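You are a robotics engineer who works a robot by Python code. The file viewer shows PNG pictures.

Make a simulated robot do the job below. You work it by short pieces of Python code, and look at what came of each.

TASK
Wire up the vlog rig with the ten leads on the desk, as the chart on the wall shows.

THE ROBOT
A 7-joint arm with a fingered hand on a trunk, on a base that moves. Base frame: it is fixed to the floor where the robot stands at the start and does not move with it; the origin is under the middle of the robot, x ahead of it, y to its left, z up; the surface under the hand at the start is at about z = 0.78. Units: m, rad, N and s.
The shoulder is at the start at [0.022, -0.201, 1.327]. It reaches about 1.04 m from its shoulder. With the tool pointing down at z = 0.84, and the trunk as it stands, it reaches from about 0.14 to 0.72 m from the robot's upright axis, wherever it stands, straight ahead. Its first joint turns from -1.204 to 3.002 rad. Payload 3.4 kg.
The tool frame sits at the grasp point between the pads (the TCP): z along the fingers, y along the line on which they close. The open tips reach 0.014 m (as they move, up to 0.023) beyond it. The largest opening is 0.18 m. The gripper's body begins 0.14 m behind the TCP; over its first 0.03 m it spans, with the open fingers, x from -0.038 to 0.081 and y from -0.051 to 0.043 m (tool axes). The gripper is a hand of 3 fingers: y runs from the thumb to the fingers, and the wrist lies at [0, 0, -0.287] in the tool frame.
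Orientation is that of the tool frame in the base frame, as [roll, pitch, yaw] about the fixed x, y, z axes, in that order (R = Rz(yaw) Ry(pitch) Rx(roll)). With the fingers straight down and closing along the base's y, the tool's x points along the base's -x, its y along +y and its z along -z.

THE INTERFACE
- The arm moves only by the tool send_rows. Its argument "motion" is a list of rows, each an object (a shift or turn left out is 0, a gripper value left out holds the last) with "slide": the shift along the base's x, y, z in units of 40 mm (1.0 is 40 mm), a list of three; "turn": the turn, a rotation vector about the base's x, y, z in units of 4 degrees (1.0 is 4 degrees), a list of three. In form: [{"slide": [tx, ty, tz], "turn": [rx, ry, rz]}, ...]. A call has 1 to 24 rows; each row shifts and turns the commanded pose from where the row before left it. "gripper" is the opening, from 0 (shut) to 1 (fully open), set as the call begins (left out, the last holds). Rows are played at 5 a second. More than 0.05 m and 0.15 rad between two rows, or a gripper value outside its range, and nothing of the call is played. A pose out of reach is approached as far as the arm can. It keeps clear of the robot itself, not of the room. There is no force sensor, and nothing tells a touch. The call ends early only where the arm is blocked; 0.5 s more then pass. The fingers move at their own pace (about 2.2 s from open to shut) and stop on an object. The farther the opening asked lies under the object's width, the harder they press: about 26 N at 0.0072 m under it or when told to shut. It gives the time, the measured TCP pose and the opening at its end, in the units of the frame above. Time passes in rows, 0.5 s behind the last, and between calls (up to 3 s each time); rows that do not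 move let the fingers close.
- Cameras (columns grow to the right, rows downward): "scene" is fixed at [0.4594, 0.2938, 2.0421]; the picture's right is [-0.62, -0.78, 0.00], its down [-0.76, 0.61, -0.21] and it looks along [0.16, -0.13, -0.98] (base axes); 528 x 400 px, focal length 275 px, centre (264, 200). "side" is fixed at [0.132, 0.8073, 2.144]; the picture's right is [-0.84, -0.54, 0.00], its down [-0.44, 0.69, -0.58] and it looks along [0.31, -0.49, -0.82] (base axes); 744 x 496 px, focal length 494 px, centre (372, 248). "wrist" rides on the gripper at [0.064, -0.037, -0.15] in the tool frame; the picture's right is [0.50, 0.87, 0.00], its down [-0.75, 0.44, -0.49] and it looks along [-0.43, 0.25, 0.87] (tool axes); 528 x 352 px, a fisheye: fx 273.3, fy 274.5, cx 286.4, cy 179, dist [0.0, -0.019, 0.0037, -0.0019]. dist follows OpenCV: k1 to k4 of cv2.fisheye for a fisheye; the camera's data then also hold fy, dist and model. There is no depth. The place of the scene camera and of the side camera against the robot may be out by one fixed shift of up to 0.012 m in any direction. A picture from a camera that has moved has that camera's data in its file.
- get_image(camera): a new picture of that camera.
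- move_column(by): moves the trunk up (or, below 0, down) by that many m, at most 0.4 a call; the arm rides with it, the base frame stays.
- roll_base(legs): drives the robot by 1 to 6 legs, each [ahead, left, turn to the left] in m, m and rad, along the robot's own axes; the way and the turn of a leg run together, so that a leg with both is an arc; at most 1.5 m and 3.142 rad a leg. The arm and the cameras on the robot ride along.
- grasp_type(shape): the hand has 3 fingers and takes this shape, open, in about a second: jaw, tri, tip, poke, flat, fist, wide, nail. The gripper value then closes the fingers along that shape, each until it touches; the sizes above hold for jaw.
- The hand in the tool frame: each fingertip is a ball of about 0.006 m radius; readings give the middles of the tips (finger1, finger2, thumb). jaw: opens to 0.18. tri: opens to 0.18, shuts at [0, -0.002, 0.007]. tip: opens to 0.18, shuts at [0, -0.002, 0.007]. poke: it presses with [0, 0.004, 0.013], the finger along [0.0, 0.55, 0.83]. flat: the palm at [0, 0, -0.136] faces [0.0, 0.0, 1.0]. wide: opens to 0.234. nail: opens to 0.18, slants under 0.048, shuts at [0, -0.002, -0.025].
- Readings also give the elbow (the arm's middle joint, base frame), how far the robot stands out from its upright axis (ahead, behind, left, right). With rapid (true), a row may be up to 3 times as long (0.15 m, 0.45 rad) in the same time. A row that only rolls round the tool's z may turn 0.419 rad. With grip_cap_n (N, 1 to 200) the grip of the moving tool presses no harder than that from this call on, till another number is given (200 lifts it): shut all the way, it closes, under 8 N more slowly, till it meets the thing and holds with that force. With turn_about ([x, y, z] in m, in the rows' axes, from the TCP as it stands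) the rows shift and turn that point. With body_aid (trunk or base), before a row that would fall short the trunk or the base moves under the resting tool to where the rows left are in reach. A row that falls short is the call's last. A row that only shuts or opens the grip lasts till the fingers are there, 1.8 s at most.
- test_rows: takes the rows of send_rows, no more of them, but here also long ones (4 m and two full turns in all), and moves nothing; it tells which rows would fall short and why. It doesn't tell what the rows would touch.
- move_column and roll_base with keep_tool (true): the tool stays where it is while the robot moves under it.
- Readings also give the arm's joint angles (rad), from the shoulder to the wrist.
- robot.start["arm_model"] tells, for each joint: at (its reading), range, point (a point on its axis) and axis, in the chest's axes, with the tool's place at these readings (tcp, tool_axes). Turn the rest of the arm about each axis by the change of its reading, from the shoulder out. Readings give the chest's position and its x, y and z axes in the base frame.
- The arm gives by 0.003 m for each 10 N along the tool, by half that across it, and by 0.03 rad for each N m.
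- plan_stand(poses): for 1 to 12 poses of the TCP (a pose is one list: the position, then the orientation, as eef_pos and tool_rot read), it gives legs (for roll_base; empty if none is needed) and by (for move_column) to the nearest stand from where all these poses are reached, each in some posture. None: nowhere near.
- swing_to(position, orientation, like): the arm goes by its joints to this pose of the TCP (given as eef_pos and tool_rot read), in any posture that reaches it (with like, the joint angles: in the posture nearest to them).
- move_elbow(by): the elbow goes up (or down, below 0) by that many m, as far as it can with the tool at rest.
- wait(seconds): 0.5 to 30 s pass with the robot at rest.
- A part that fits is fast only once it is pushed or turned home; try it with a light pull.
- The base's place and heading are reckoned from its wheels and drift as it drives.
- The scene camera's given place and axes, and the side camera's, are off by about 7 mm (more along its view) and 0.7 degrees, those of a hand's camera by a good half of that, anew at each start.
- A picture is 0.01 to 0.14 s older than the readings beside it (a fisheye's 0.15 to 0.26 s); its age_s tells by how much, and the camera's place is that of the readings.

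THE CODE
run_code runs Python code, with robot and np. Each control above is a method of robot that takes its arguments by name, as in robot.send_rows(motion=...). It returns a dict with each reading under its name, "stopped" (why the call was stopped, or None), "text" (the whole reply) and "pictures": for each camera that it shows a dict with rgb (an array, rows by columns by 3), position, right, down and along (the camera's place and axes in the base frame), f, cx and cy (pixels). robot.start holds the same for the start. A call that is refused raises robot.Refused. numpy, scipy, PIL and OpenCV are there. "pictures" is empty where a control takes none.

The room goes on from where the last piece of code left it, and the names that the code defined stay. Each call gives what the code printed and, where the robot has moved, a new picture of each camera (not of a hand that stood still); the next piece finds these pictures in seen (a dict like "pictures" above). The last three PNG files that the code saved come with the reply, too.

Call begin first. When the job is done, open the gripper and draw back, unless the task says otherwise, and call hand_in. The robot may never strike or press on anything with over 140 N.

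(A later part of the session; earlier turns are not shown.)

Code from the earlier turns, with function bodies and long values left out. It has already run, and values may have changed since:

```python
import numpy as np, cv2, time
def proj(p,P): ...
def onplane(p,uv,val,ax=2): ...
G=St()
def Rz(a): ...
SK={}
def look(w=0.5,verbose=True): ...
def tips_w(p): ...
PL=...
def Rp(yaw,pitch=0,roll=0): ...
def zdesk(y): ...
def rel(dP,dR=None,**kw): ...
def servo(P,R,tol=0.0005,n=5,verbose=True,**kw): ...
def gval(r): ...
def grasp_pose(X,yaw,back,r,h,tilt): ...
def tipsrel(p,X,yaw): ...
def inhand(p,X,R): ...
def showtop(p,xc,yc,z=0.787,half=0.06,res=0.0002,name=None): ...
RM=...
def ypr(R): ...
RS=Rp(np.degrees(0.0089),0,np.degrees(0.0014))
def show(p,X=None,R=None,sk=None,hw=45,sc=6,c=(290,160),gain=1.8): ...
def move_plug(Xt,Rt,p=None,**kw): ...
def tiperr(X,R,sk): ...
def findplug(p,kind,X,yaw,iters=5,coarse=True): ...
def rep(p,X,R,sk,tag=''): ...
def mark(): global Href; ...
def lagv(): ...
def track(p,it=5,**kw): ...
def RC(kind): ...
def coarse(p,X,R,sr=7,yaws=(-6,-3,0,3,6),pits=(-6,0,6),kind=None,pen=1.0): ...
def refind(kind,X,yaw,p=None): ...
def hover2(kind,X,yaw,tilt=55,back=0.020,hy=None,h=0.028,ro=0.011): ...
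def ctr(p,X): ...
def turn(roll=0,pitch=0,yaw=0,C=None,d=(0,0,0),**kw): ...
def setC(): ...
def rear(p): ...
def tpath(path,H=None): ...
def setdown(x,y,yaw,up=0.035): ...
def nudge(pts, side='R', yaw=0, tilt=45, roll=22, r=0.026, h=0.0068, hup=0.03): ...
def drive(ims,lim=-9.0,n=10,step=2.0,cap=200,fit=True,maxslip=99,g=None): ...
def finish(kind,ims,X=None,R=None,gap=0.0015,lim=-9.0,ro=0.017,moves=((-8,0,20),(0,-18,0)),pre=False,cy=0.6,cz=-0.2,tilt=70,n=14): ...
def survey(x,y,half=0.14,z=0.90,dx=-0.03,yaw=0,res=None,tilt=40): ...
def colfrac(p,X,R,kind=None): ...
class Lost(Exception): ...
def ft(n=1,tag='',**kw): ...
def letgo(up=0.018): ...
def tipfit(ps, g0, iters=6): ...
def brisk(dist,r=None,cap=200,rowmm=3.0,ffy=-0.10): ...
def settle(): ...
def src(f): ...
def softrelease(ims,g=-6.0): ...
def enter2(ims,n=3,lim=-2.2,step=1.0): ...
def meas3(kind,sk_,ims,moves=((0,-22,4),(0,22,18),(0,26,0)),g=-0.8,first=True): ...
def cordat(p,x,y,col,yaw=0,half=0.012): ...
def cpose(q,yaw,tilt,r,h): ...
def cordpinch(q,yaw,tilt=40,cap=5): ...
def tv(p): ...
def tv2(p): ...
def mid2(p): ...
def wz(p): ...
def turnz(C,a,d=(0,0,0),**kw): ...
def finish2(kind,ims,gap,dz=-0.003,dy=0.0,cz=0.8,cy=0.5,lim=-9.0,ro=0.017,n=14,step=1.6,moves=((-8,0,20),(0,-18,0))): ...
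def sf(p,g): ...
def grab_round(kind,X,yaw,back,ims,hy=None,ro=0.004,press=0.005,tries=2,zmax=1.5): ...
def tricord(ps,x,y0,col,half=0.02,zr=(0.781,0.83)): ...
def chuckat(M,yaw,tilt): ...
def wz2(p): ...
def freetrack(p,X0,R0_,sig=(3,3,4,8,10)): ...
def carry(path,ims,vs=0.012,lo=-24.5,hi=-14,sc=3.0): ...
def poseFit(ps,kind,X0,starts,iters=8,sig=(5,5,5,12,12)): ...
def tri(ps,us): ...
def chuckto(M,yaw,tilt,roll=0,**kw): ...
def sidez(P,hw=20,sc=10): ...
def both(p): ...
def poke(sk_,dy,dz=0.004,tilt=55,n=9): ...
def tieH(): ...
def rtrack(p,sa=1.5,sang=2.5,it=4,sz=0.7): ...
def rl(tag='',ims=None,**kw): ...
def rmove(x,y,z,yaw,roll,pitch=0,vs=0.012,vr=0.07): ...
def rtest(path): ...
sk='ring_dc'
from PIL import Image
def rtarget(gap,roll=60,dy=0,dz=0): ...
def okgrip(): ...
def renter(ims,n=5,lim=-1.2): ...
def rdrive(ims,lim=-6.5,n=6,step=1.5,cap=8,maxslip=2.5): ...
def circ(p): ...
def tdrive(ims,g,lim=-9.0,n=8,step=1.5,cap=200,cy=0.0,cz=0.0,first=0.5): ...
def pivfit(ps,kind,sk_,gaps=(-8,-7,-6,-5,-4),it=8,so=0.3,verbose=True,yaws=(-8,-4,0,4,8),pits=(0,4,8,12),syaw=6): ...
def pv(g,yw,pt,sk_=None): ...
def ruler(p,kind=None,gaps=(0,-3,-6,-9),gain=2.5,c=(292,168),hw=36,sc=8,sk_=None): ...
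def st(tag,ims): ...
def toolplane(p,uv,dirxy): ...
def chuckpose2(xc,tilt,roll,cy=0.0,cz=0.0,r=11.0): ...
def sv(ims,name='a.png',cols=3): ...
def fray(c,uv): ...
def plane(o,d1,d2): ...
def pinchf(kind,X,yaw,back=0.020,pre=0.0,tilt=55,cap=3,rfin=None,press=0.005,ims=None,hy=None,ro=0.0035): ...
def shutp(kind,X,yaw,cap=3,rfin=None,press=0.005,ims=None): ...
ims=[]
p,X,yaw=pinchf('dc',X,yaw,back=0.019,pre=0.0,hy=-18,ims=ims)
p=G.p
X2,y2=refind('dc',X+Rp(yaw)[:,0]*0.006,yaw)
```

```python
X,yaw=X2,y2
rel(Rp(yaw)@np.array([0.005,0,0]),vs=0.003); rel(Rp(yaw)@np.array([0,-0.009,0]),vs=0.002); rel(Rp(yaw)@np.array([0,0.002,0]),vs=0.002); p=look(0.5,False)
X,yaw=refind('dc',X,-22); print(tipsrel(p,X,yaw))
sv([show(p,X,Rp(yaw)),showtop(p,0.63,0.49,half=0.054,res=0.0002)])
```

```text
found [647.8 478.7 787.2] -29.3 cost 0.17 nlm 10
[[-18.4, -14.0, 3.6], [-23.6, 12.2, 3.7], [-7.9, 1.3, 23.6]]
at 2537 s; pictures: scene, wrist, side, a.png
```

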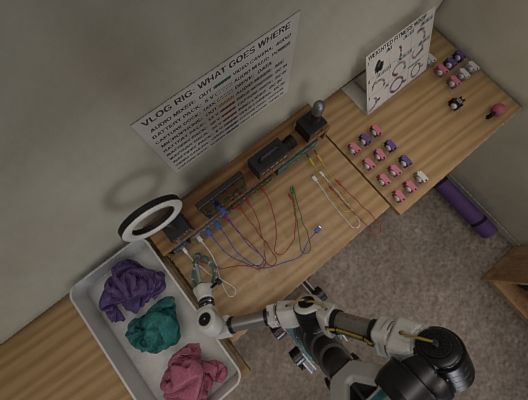

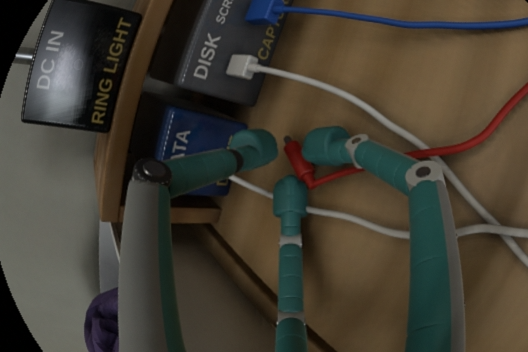

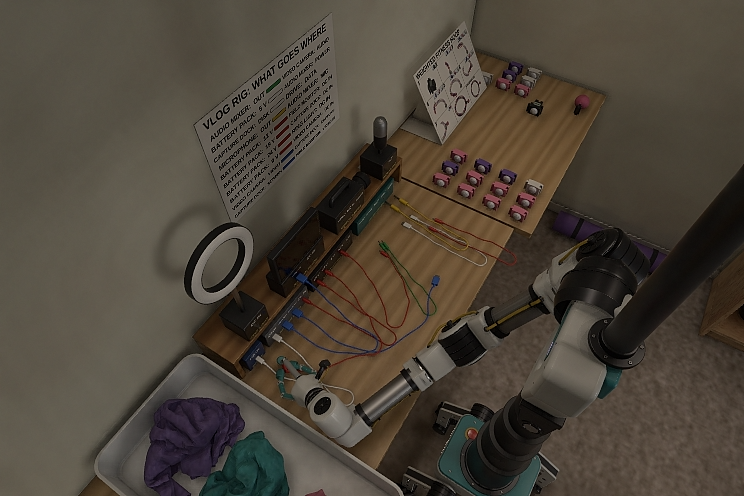

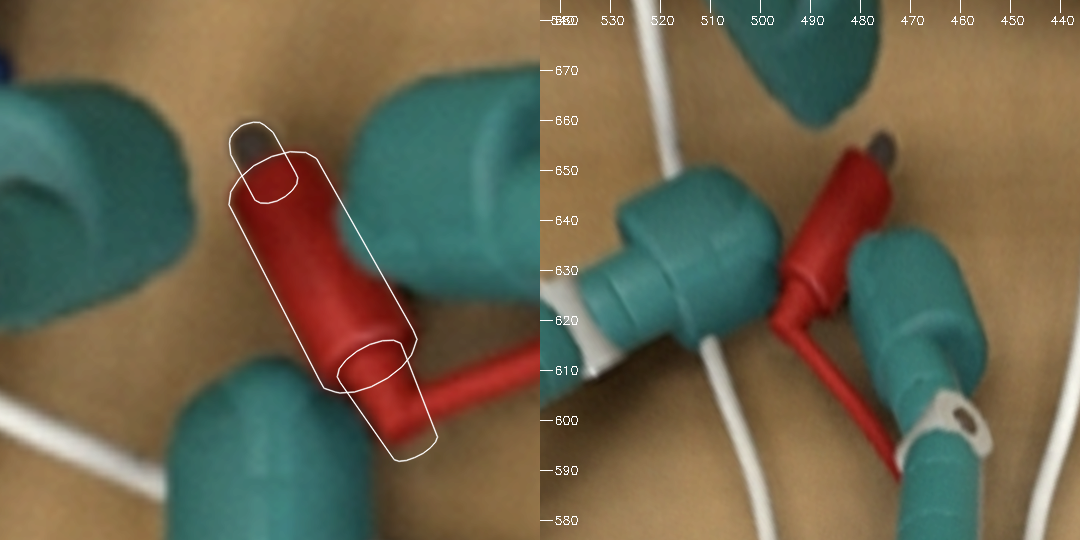

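```python
def liftcheck(ims,zmax=1.5):
    kind=G.kind; cmd=2*(RC(kind)-0.001-0.006); tr=G.tr
    if not(abs(tr[0,2]-tr[1,2])<1.7 and tr[:2,2].mean()<zmax): print('poor'); return None
    rel([0,0,0.003],vs=0.003); print('w',G.r['width'])
    if G.r['width']>cmd+0.0009:
        rel([0,0,0],grip_cap_n=8,hold=2); rel([0,0,0],grip_cap_n=3,hold=1); print('firm w',G.r['width'])
    rel([0,0,0.004],vs=0.004); G.ft=[[],[],[]]; G.tz=0.3; G.ty=0.7; p=look(0.5,False); Xh,Rh=track(p,5); rep(p,Xh,Rh,sk,'lifted'); t=np.array(tipsrel(p,Xh,ypr(Rh)[0])); print(t.tolist(),'col',colfrac(p,Xh,Rh),'w',G.r['width'])
    ims.append(show(p,Xh,Rh)); return p,Xh,Rh
ims=[]
turn(yaw=-3,d=(0,0.5,0),vs=0.003,vr=0.03); p=look(0.5,False)
Xf,yf=shutp('dc',X,yaw,ims=ims); o=liftcheck(ims); sv(ims)
```

```text
shut 0.0129 [[-18.8, -9.9, 0.4], [-20.1, 10.3, 2.6], [-12.0, 1.9, 12.4]] [ 0.41  0.43 -0.  ] 2.4 lag [-0.1 -0.2  0.5]
poor
at 2541 s; pictures: scene, wrist, side, a.png
```

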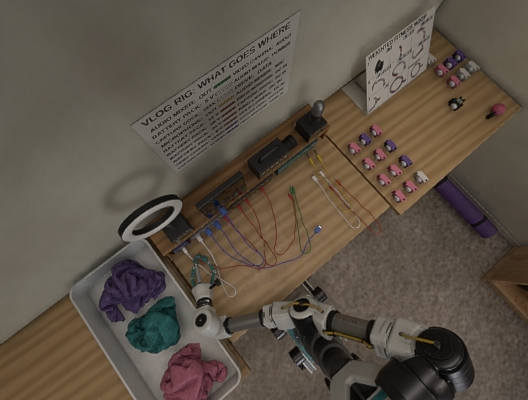

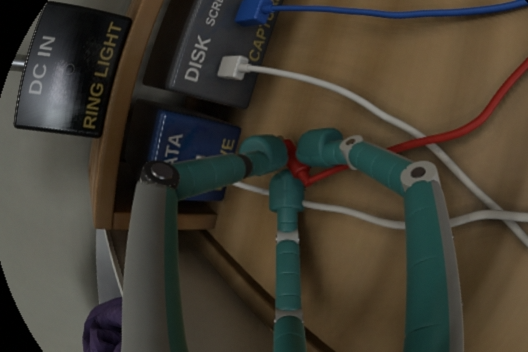

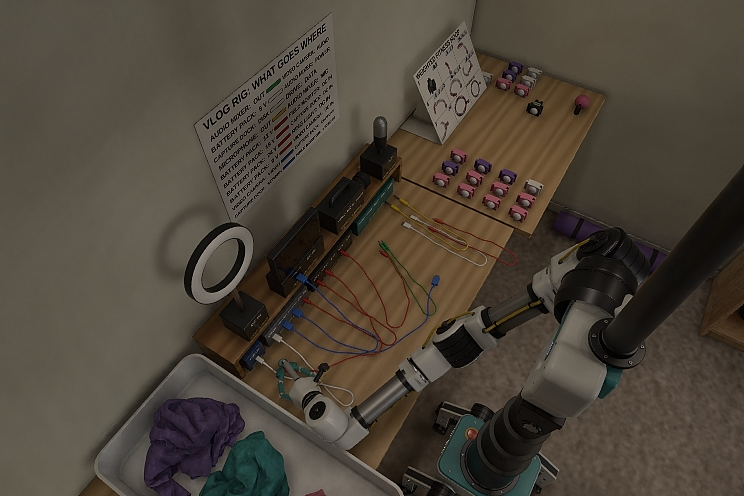

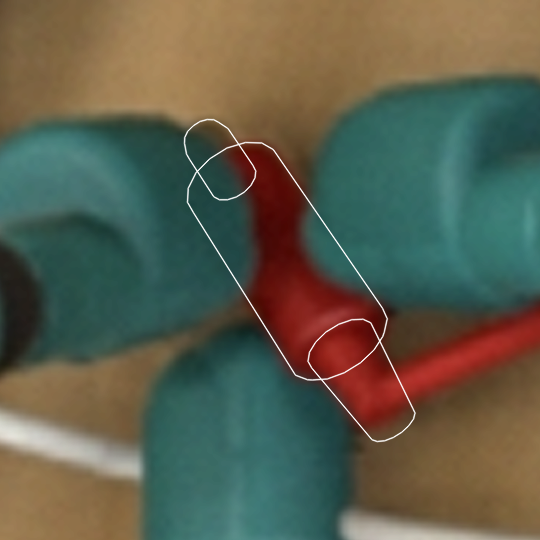

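```python
ims=[]
rel([0,0,0.002],vs=0.003); p=look(0.5,False); X,R=track(p,3)
move_plug(np.array([0.652,0.470,0.7885]),Rp(0),vs=0.004,vr=0.04); p=look(0.5,False); X,R=track(p,3); print(np.round(X*1e3,1),np.round(ypr(R),1),colfrac(p,X,R)); ims.append(show(p,X,R))
p=letgo(); rel([0,0,0],gripper=gval(RC('dc')+0.009)); p=look(0.5,False); X,yaw=refind('dc',X,ypr(R)[0]); ims+= [show(p,X,Rp(yaw)),showtop(p,0.63,0.48,half=0.054,res=0.0002)]; sv(ims)
```

```text
[652.3 469.7 787.4] [-0.9 -0.2  0. ] 1.0
found [652.4 469.6 787.2] 1.0 cost 0.16 nlm 10
at 2551 s; pictures: scene, wrist, side, a.png
```

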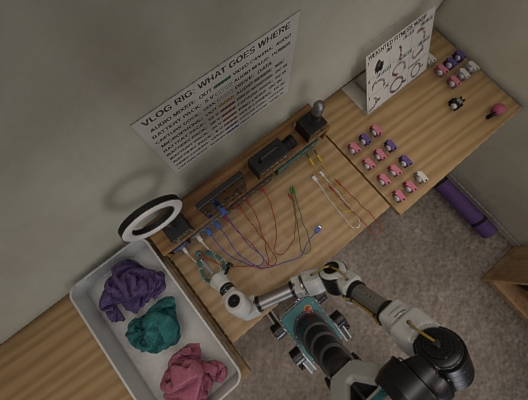

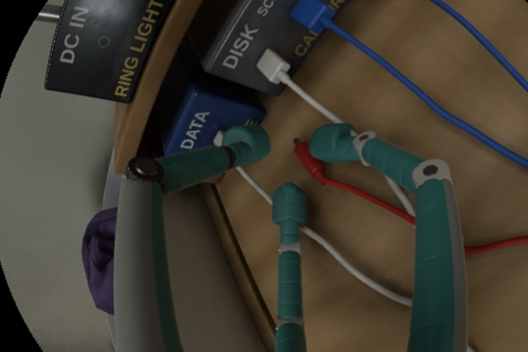

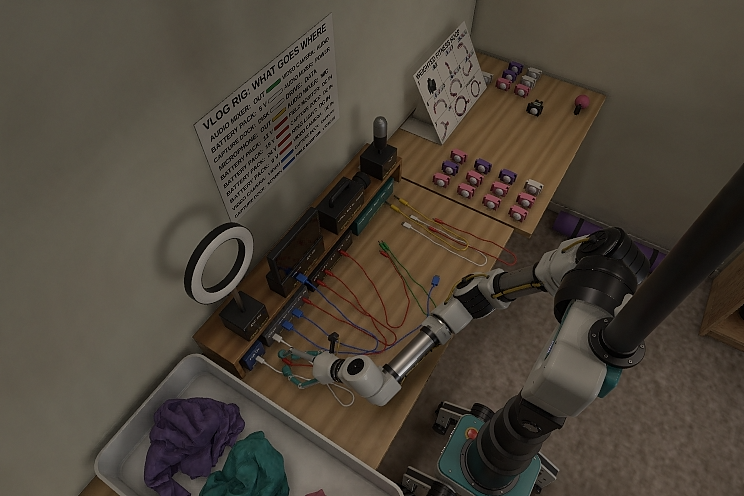

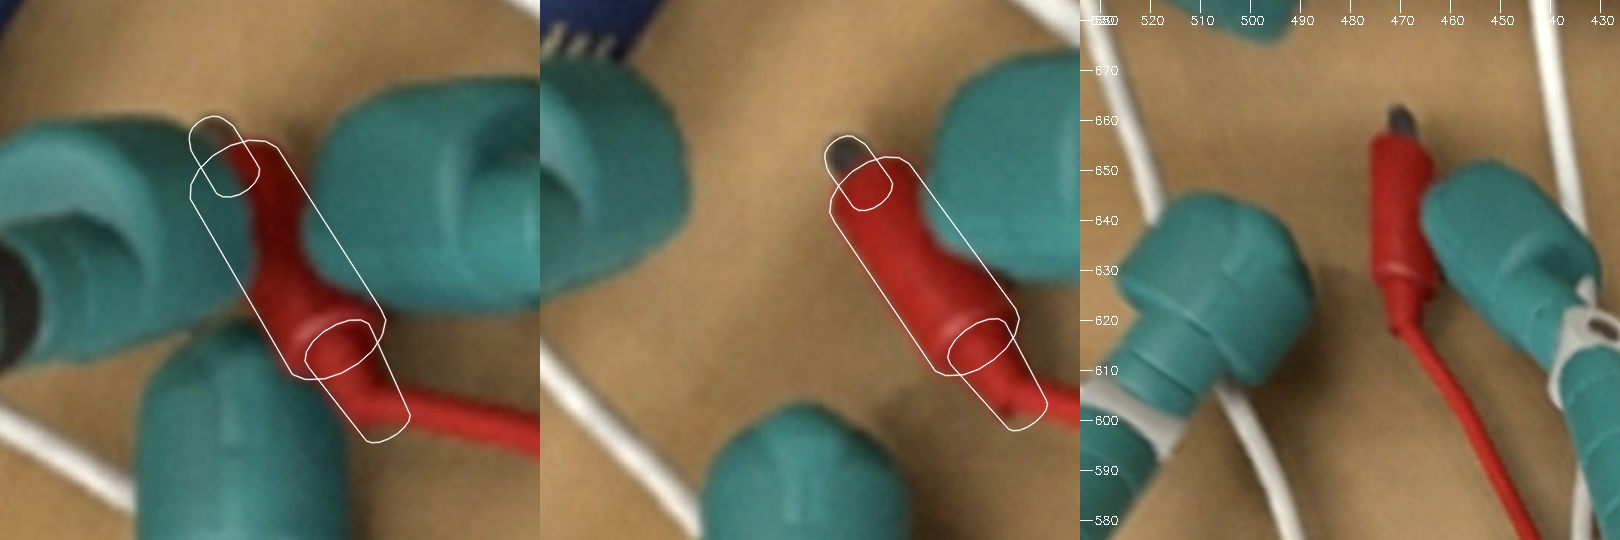

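```python
ims=[]
try:
    p,X,R=grab_round('dc',X,yaw,0.0215,ims)
    rmove(0.655,0.485,0.825,10,15); rl('1',ims)
    if okgrip(): rmove(0.660,0.50,0.86,15,45); rl('2',ims)
except Lost as e: print('LOST',e)
sv(ims)
```

```text
down [[-21.8, -13.0, 3.1], [-22.9, 12.4, 1.8], [-8.4, -0.1, 22.3]]
shut 0.0098 [[-20.7, -10.4, -0.5], [-22.2, 11.5, 0.4], [-13.2, -0.3, 12.8]] [1.2  0.55 0.  ] 0.2 lag [0.1 0.5 0.4]
w 0.0104
lifted tip [ -55.28    8.56 -139.81] ypr [ 0.7 -1.3 -0.1] mid [-21.1   0.9   0.9] dl -0.04 cost 0.23 nlm 10 t 2561
[[-21.5, -9.7, 2.4], [-20.6, 11.5, 0.4], [-12.7, -0.5, 14.5]] col 1.0 w 0.0094
poor grip, again
found [651.1 471.6 787.2] -1.5 cost 0.14 nlm 11
down [[-23.2, -13.2, 1.9], [-23.2, 14.4, 1.5], [-8.3, 1.0, 22.5]]
shut 0.01 [[-23.4, -11.1, 0.8], [-23.6, 11.2, -0.1], [-13.3, -0.2, 14.6]] [ 1.53 -0.02 -0.  ] 0.7 lag [ 0.2 -0.4  1.4]
w 0.0098
lifted tip [ -57.63   11.08 -139.47] ypr [ 2.  -1.3 -0.1] mid [-21.8   0.7   1.1] dl -0.03 cost 0.23 nlm 10 t 2580
[[-22.5, -9.5, 2.4], [-21.0, 11.0, 0.7], [-12.4, -0.6, 15.4]] col 1.0 w 0.0096
1 at [653. 483. 823.] ypr [ 6.5 -1.3 15.2] mid [-21.5   0.7   0.6]  sc 3.5 w 0.0098 c 0.39 f 1.0 n 12 t 2582
2 at [664. 500. 862.] ypr [11.3  2.3 44.9] mid [-22.5   0.9   0.5]  sc 0.5 w 0.0097 c 0.29 f 1.0 n 11 t 2585
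at 2585 s; pictures: scene, wrist, side, a.png
```

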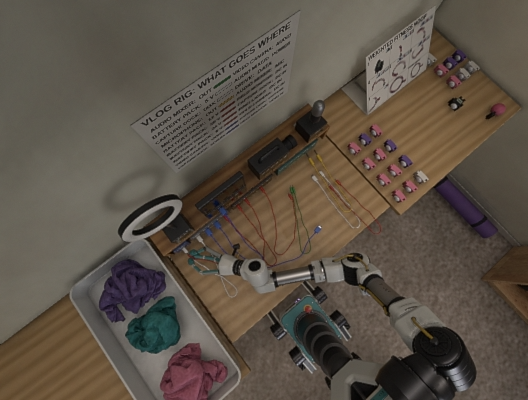

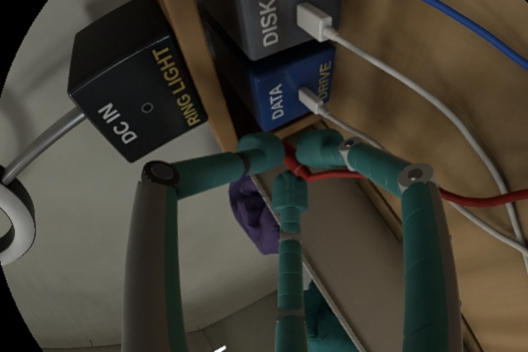

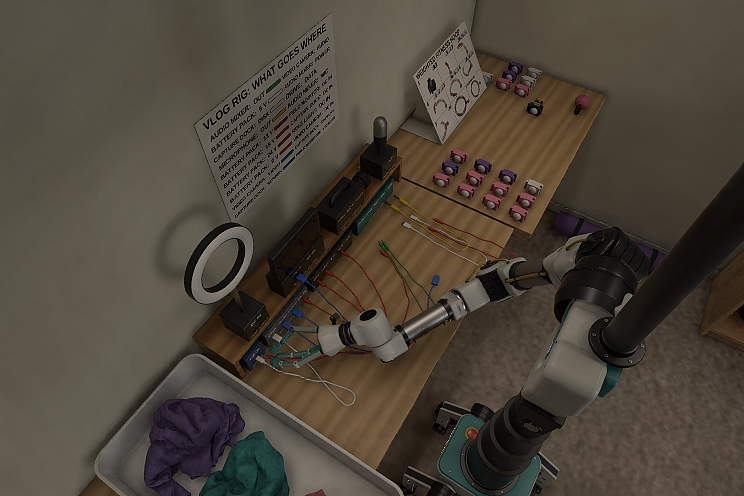

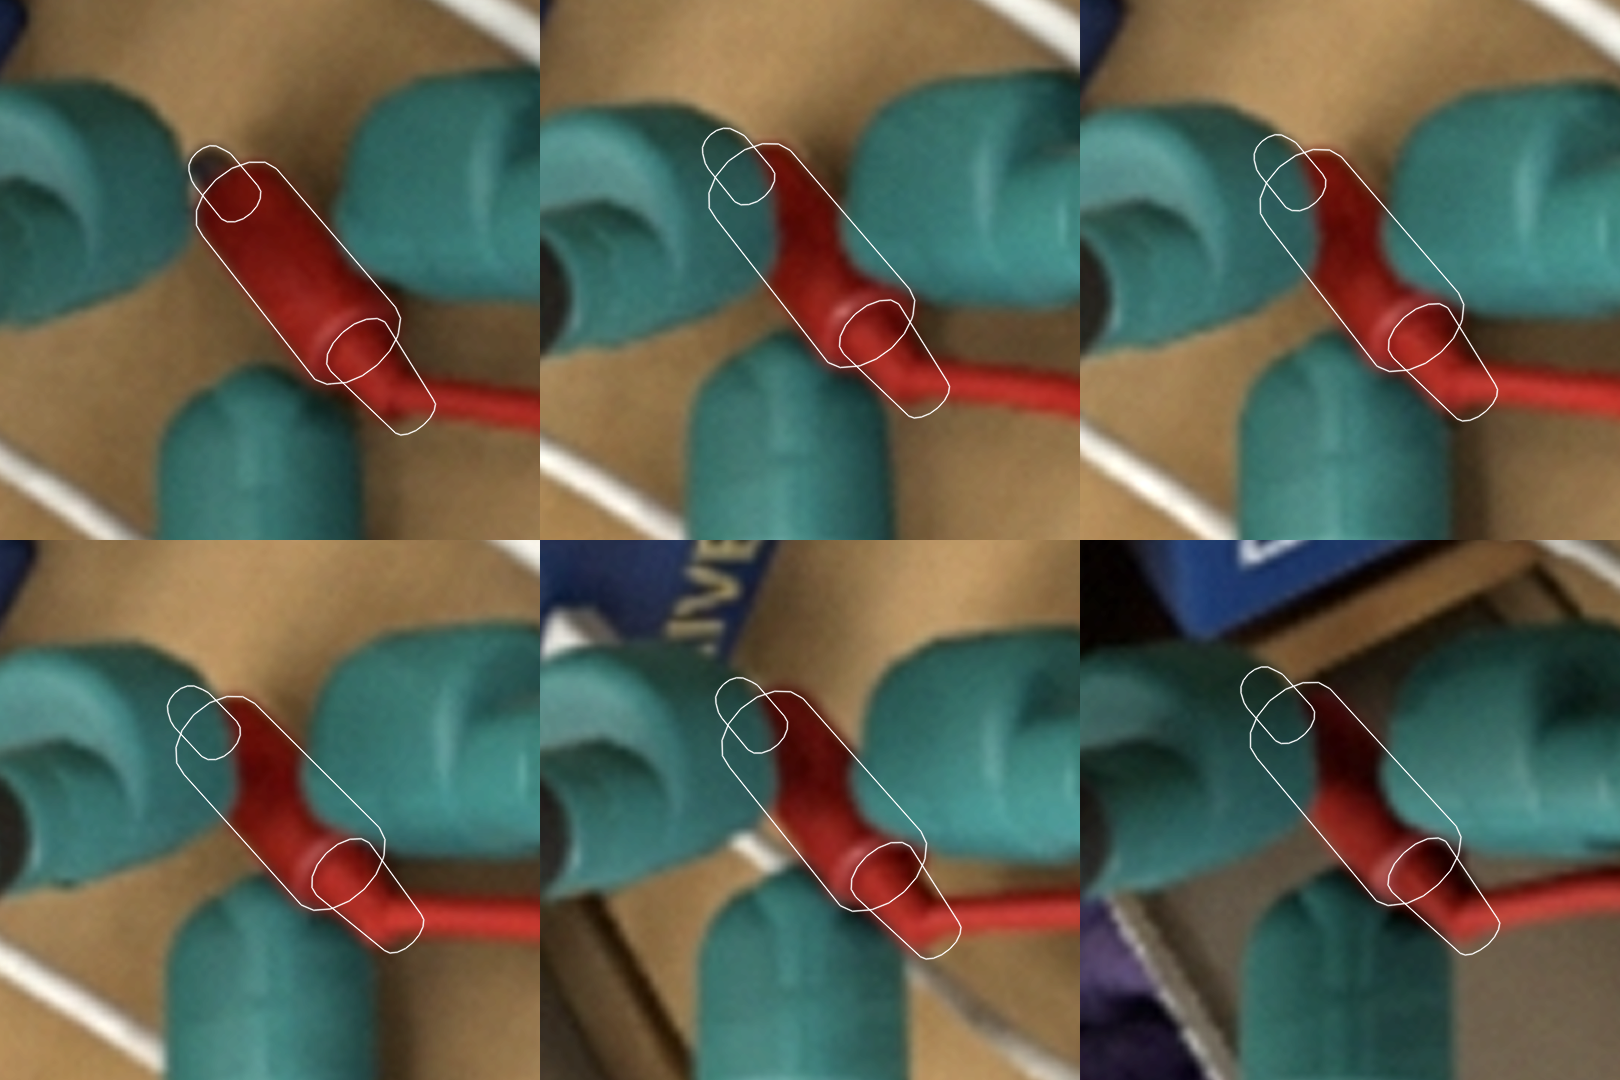

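```python
def rapproach(ims,roll=60,far=0.022):
    tieH(); move_plug(*rtarget(far,roll),vs=0.014,vr=0.07); p,X,R=rl('far',ims); mark()
    if not okgrip(): return None
    tieH(); move_plug(*rtarget(0.0035,roll),vs=0.008,vr=0.05); p,X,R=rl('4',ims); mark()
    for k in range(2):
        e=tiperr(X,R,sk)
        if np.abs(e[1:]).max()<0.6 or not okgrip(): break
        rel(RS@np.array([0,-e[1]*0.7,-e[2]*0.7])*1e-3,vs=0.002); p,X,R=rl('al',ims); mark()
    return p,X,R
ims=[]
try: rapproach(ims)
except Lost as e: print('LOST',e)
sv(ims)
```

```text
far tip [-22.4   0.1  -0. ] ypr [ 2.8 -1.  59.8] mid [-22.5   0.6   1. ] oc [-22.5  -0.   -0.    0.1] lag [-0.5 -5.7 -1.4] sc -1.8 w 0.0099 c 0.42 f 0.8 n 10 t 2588
4 tip [-5.   0.1 -1.2] ypr [-0.8 -3.1 60.2] mid [-21.6   0.6   0.5] oc [-5.1 -0.1 -1.2  0.2] lag [-0.3  0.9  0.3] sc 2.4 w 0.0099 c 0.25 f 0.7 n 8 t 2590
al tip [-4.9  2.4 -0.9] ypr [ 1.5 -2.3 60.3] mid [-21.8   0.6   0.6] oc [-7.3 -0.  -0.7  3.4] lag [-0.   1.2 -1. ] sc -0.6 w 0.0092 c 0.31 f 0.7 n 8 t 2591
al tip [-4.   0.3  1. ] ypr [ 2.2 -1.2 60.3] mid [-21.5   0.6   0.4] oc [-4.3  0.1  1.   0.3] lag [ 1.2 -0.5  0.4] sc -0.4 w 0.0109 c 0.29 f 0.7 n 8 t 2592
at 2592 s; pictures: scene, wrist, side, a.png
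```

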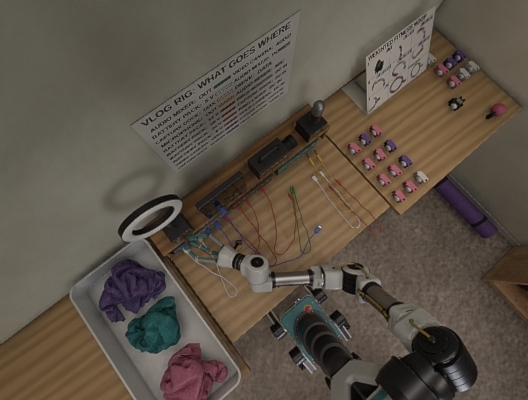

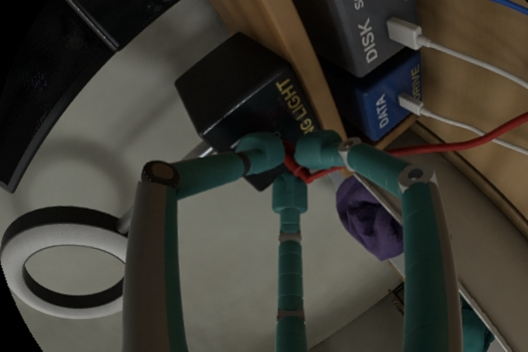

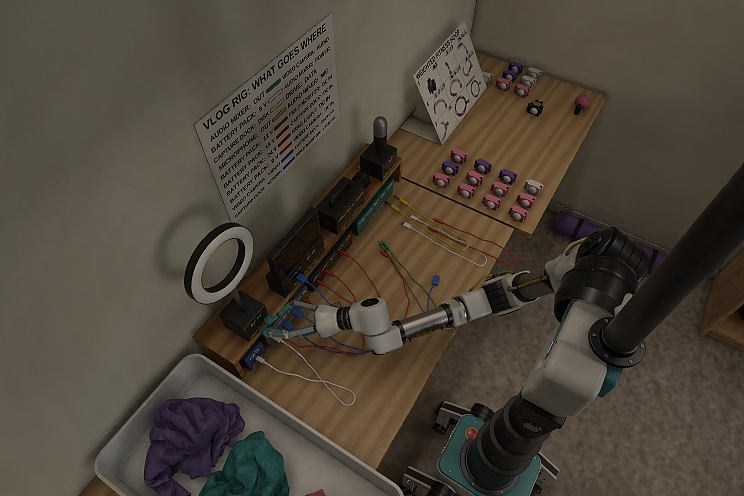

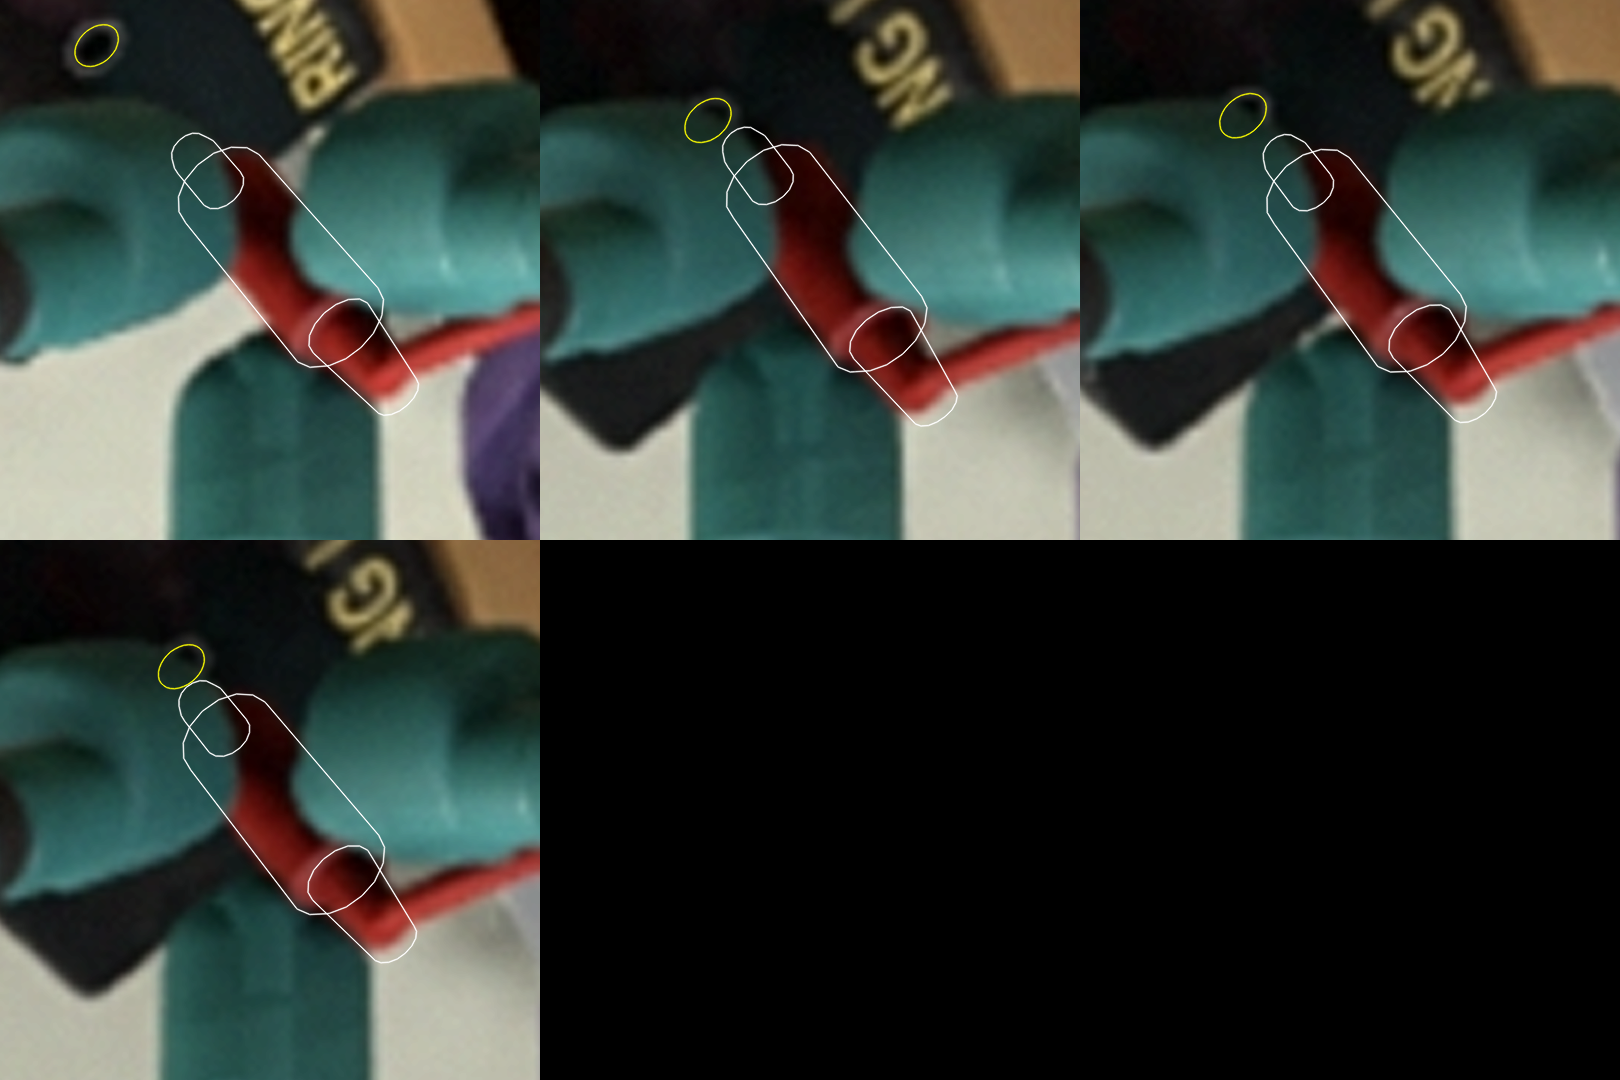

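```python
ims=[]
try:
    setC(); mark(); d=[3.6,-0.1,-0.4]
    for k in range(5):
        rel(RS@np.array(d)*1e-3,vs=0.002); p,X,R=rl('in'); r=rear(p); print('      rear',np.round(r,1),'depth %.1f'%(r[0]+G.back*1e3+RM[G.kind]['Lt'])); ims.append(ruler(p))
        if (lagv()[0]<-2 and k>0) or not okgrip(): break
        d=[1.2,-r[1]*0.5,-r[2]*0.5]
    ims.append(show(p,X,R,sk))
except Lost as e: print('LOST',e)
sv(ims)
```

```text
in tip [-0.7  0.2  0. ] ypr [ 2.4 -1.2 60.3] mid [-21.1   0.8   0.4] oc [-0.9  0.   0.   0.3] lag [ 0.1  0.1 -0.4] sc 0.1 w 0.0091 c 0.27 f 0.9 n 8 t 2594
      rear [-31.3  -0.9   0.9] depth -0.3
in tip [-0.6 -0.2  0.2] ypr [-0.1 -0.7 60.3] mid [-20.8   0.8   0.5] oc [-0.5  0.   0.2 -0.2] lag [-0.8  0.5 -0. ] sc 0.1 w 0.0097 c 0.28 f 1.0 n 8 t 2595
      rear [-30.9  -0.    0.8] depth 0.0
in tip [-0.1 -0.6  0.5] ypr [-1.9 -0.2 60.3] mid [-21.1   0.7   0.5] oc [ 0.5  0.   0.4 -0.9] lag [-1.7  0.9  0.4] sc 1.2 w 0.0092 c 0.28 f 0.8 n 8 t 2596
      rear [-30.6   0.4   0.9] depth 0.3
in tip [ 1.1 -1.2  0.8] ypr [-1.1 -0.5 60.3] mid [-20.8   0.7   0.4] oc [ 2.3  0.   0.7 -1.7] lag [-1.4  0.2  1.4] sc -0.1 w 0.0102 c 0.26 f 0.8 n 8 t 2597
      rear [-29.1  -0.5   1.4] depth 1.8
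in tip [ 1.1 -1.2  0.3] ypr [-0.6  1.2 60.3] mid [-20.4   0.6   0.1] oc [ 2.3  0.   0.3 -1.7] lag [-2.2 -0.   0.5] sc -0.3 w 0.0096 c 0.27 f 0.9 n 7 t 2598
      rear [-28.7  -0.5  -0.2] depth 2.2
at 2598 s; pictures: scene, wrist, side, a.png
```

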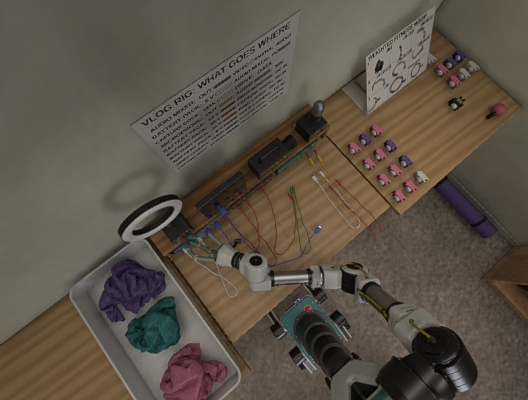

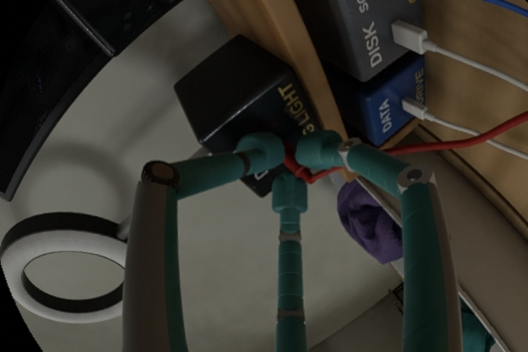

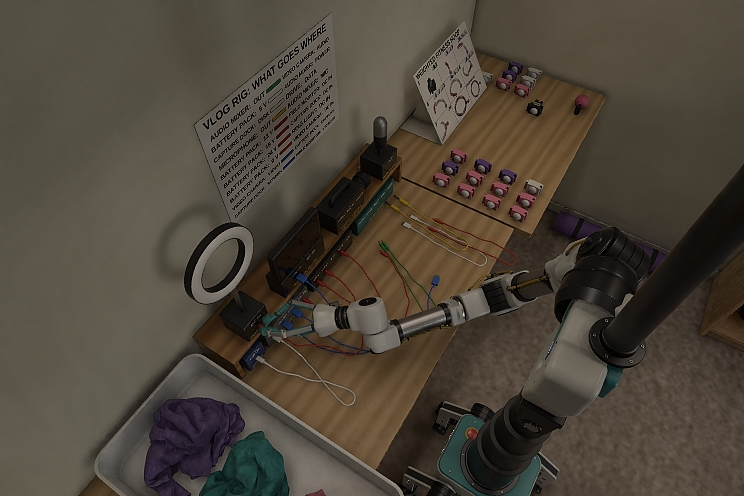

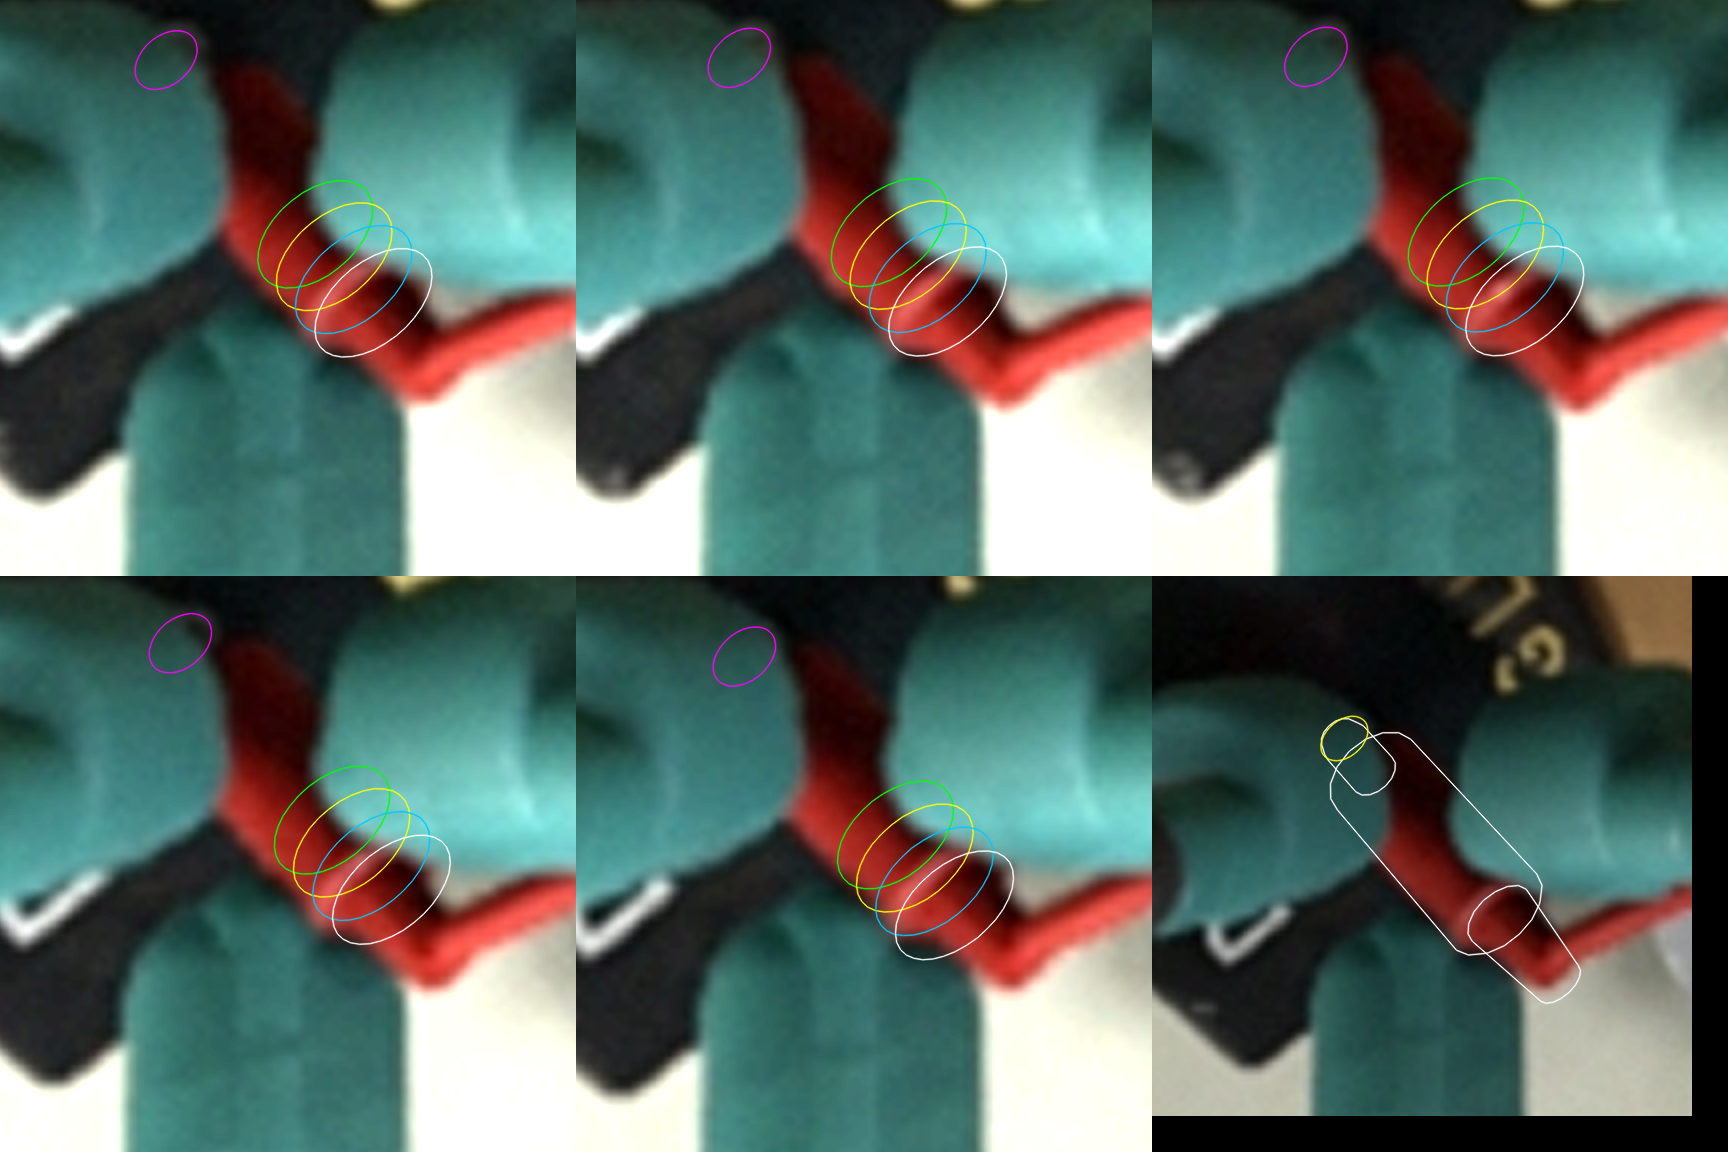

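```python
ims=[]
try:
    for wy,wz in[(0.7,0),(0,0.7),(-0.7,0),(0,0)]:
        r=rear(G.p); rel(RS@np.array([0.9,(wy-r[1])*0.8,(wz-r[2])*0.8])*1e-3,vs=0.002); p,X,R=rl('in'); r=rear(p); print('      rear',np.round(r,1),'depth %.1f'%(r[0]+G.back*1e3+RM[G.kind]['Lt']),np.round((tips_w(p)-SK[sk])@RS*1e3,1).tolist()); ims.append(ruler(p))
        if lagv()[0]<-4.5 or not okgrip(): break
except Lost as e: print('LOST',e)
sv(ims,cols=2)
```

```text
in tip [ 1.5 -0.3  0.9] ypr [-1.5  1.1 60.3] mid [-19.7   0.8   0.2] oc [ 1.9  0.   0.9 -0.5] lag [-1.9  0.3  1.2] sc -0.3 w 0.0099 c 0.32 f 0.9 n 7 t 2599
      rear [-27.5   0.8   0.7] depth 3.4 [[-27.4, -3.7, -7.1], [-28.0, 5.5, 9.5], [-17.9, -11.9, 7.6]]
in tip [ 2.8 -0.5  1.4] ypr [-0.8  3.1 60.3] mid [-19.6   0.9   0.6] oc [ 3.4  0.1  1.4 -0.8] lag [-1.5  0.3  0.9] sc -1.7 w 0.0087 c 0.42 f 0.6 n 7 t 2600
      rear [-26.2   0.1   0.4] depth 4.7 [[-24.9, -5.7, -5.3], [-25.8, 3.5, 8.2], [-16.6, -12.6, 7.3]]
in tip [ 2.9 -1.6  2.6] ypr [ 0.   5.8 60.1] mid [-18.6   1.    0.7] oc [ 4.5  0.1  2.6 -2.3] lag [-1.1 -0.5  1.1] sc 0.2 w 0.0098 c 0.44 f 0.6 n 7 t 2602
      rear [-25.   -1.4   0.3] depth 6.0 [[-25.2, -6.2, -6.2], [-24.5, 2.0, 8.0], [-15.4, -14.1, 7.2]]
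in tip [ 3.9 -0.2  2.5] ypr [ 0.9  7.6 60. ] mid [-18.2   0.7   0.6] oc [ 4.2  0.1  2.5 -0.4] lag [-0.6 -0.6  0.4] sc -0.3 w 0.0094 c 0.35 f 0.6 n 7 t 2603
      rear [-23.5  -0.3  -0.7] depth 7.4 [[-24.3, -6.0, -8.9], [-23.2, 4.2, 7.0], [-13.9, -13.1, 6.3]]
at 2603 s; pictures: scene, wrist, side, a.png
```

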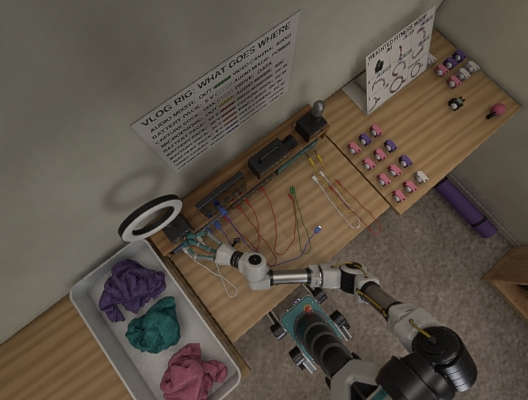

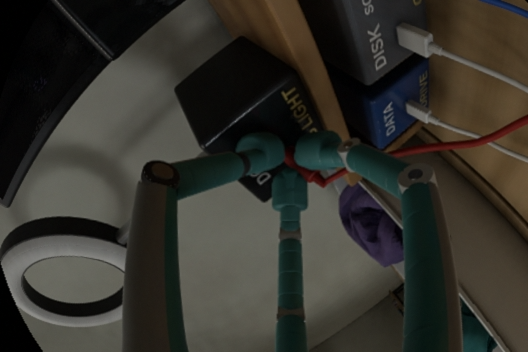

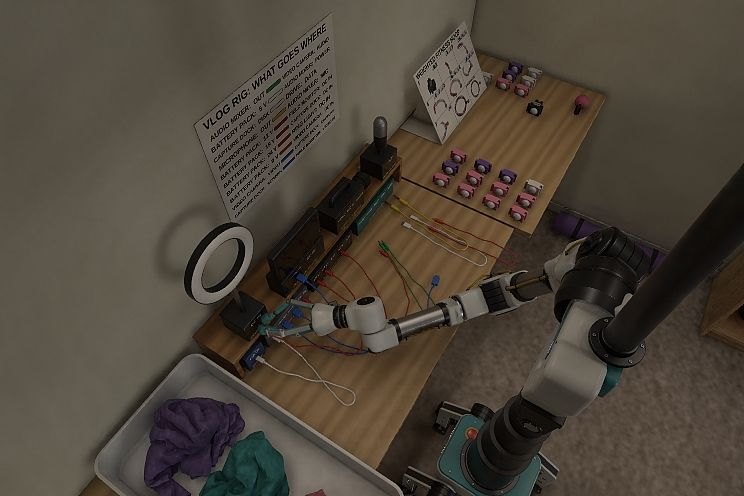

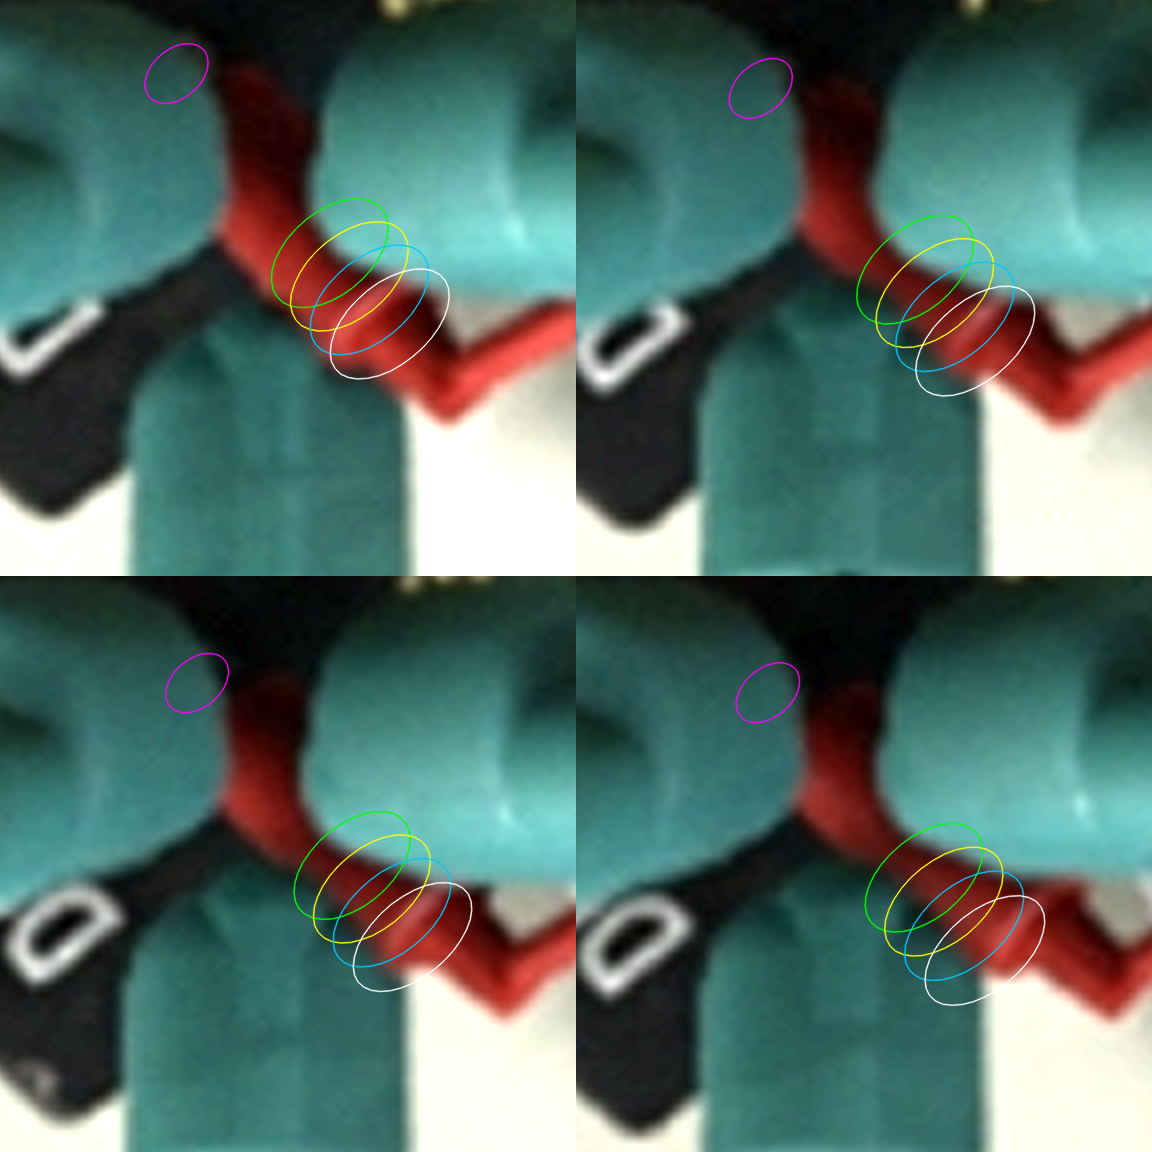

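```python
ims=[]
rel(RS@np.array([0.5,6.0,-2.4])*1e-3,vs=0.0035,gripper=gval(0.0133),grip_cap_n=3)
p,t=st('cradle',ims)
sv(ims)
```

```text
cradle [[-23.3, 0.8, -12.2], [-22.9, 13.2, 7.9], [-11.4, -8.2, 6.7]] d [12.2 15.4 10.5] lag [-0.4 -0.2  1.5] w 0.0148 t 2604.8
at 2605 s; pictures: scene, wrist, side, a.png
```

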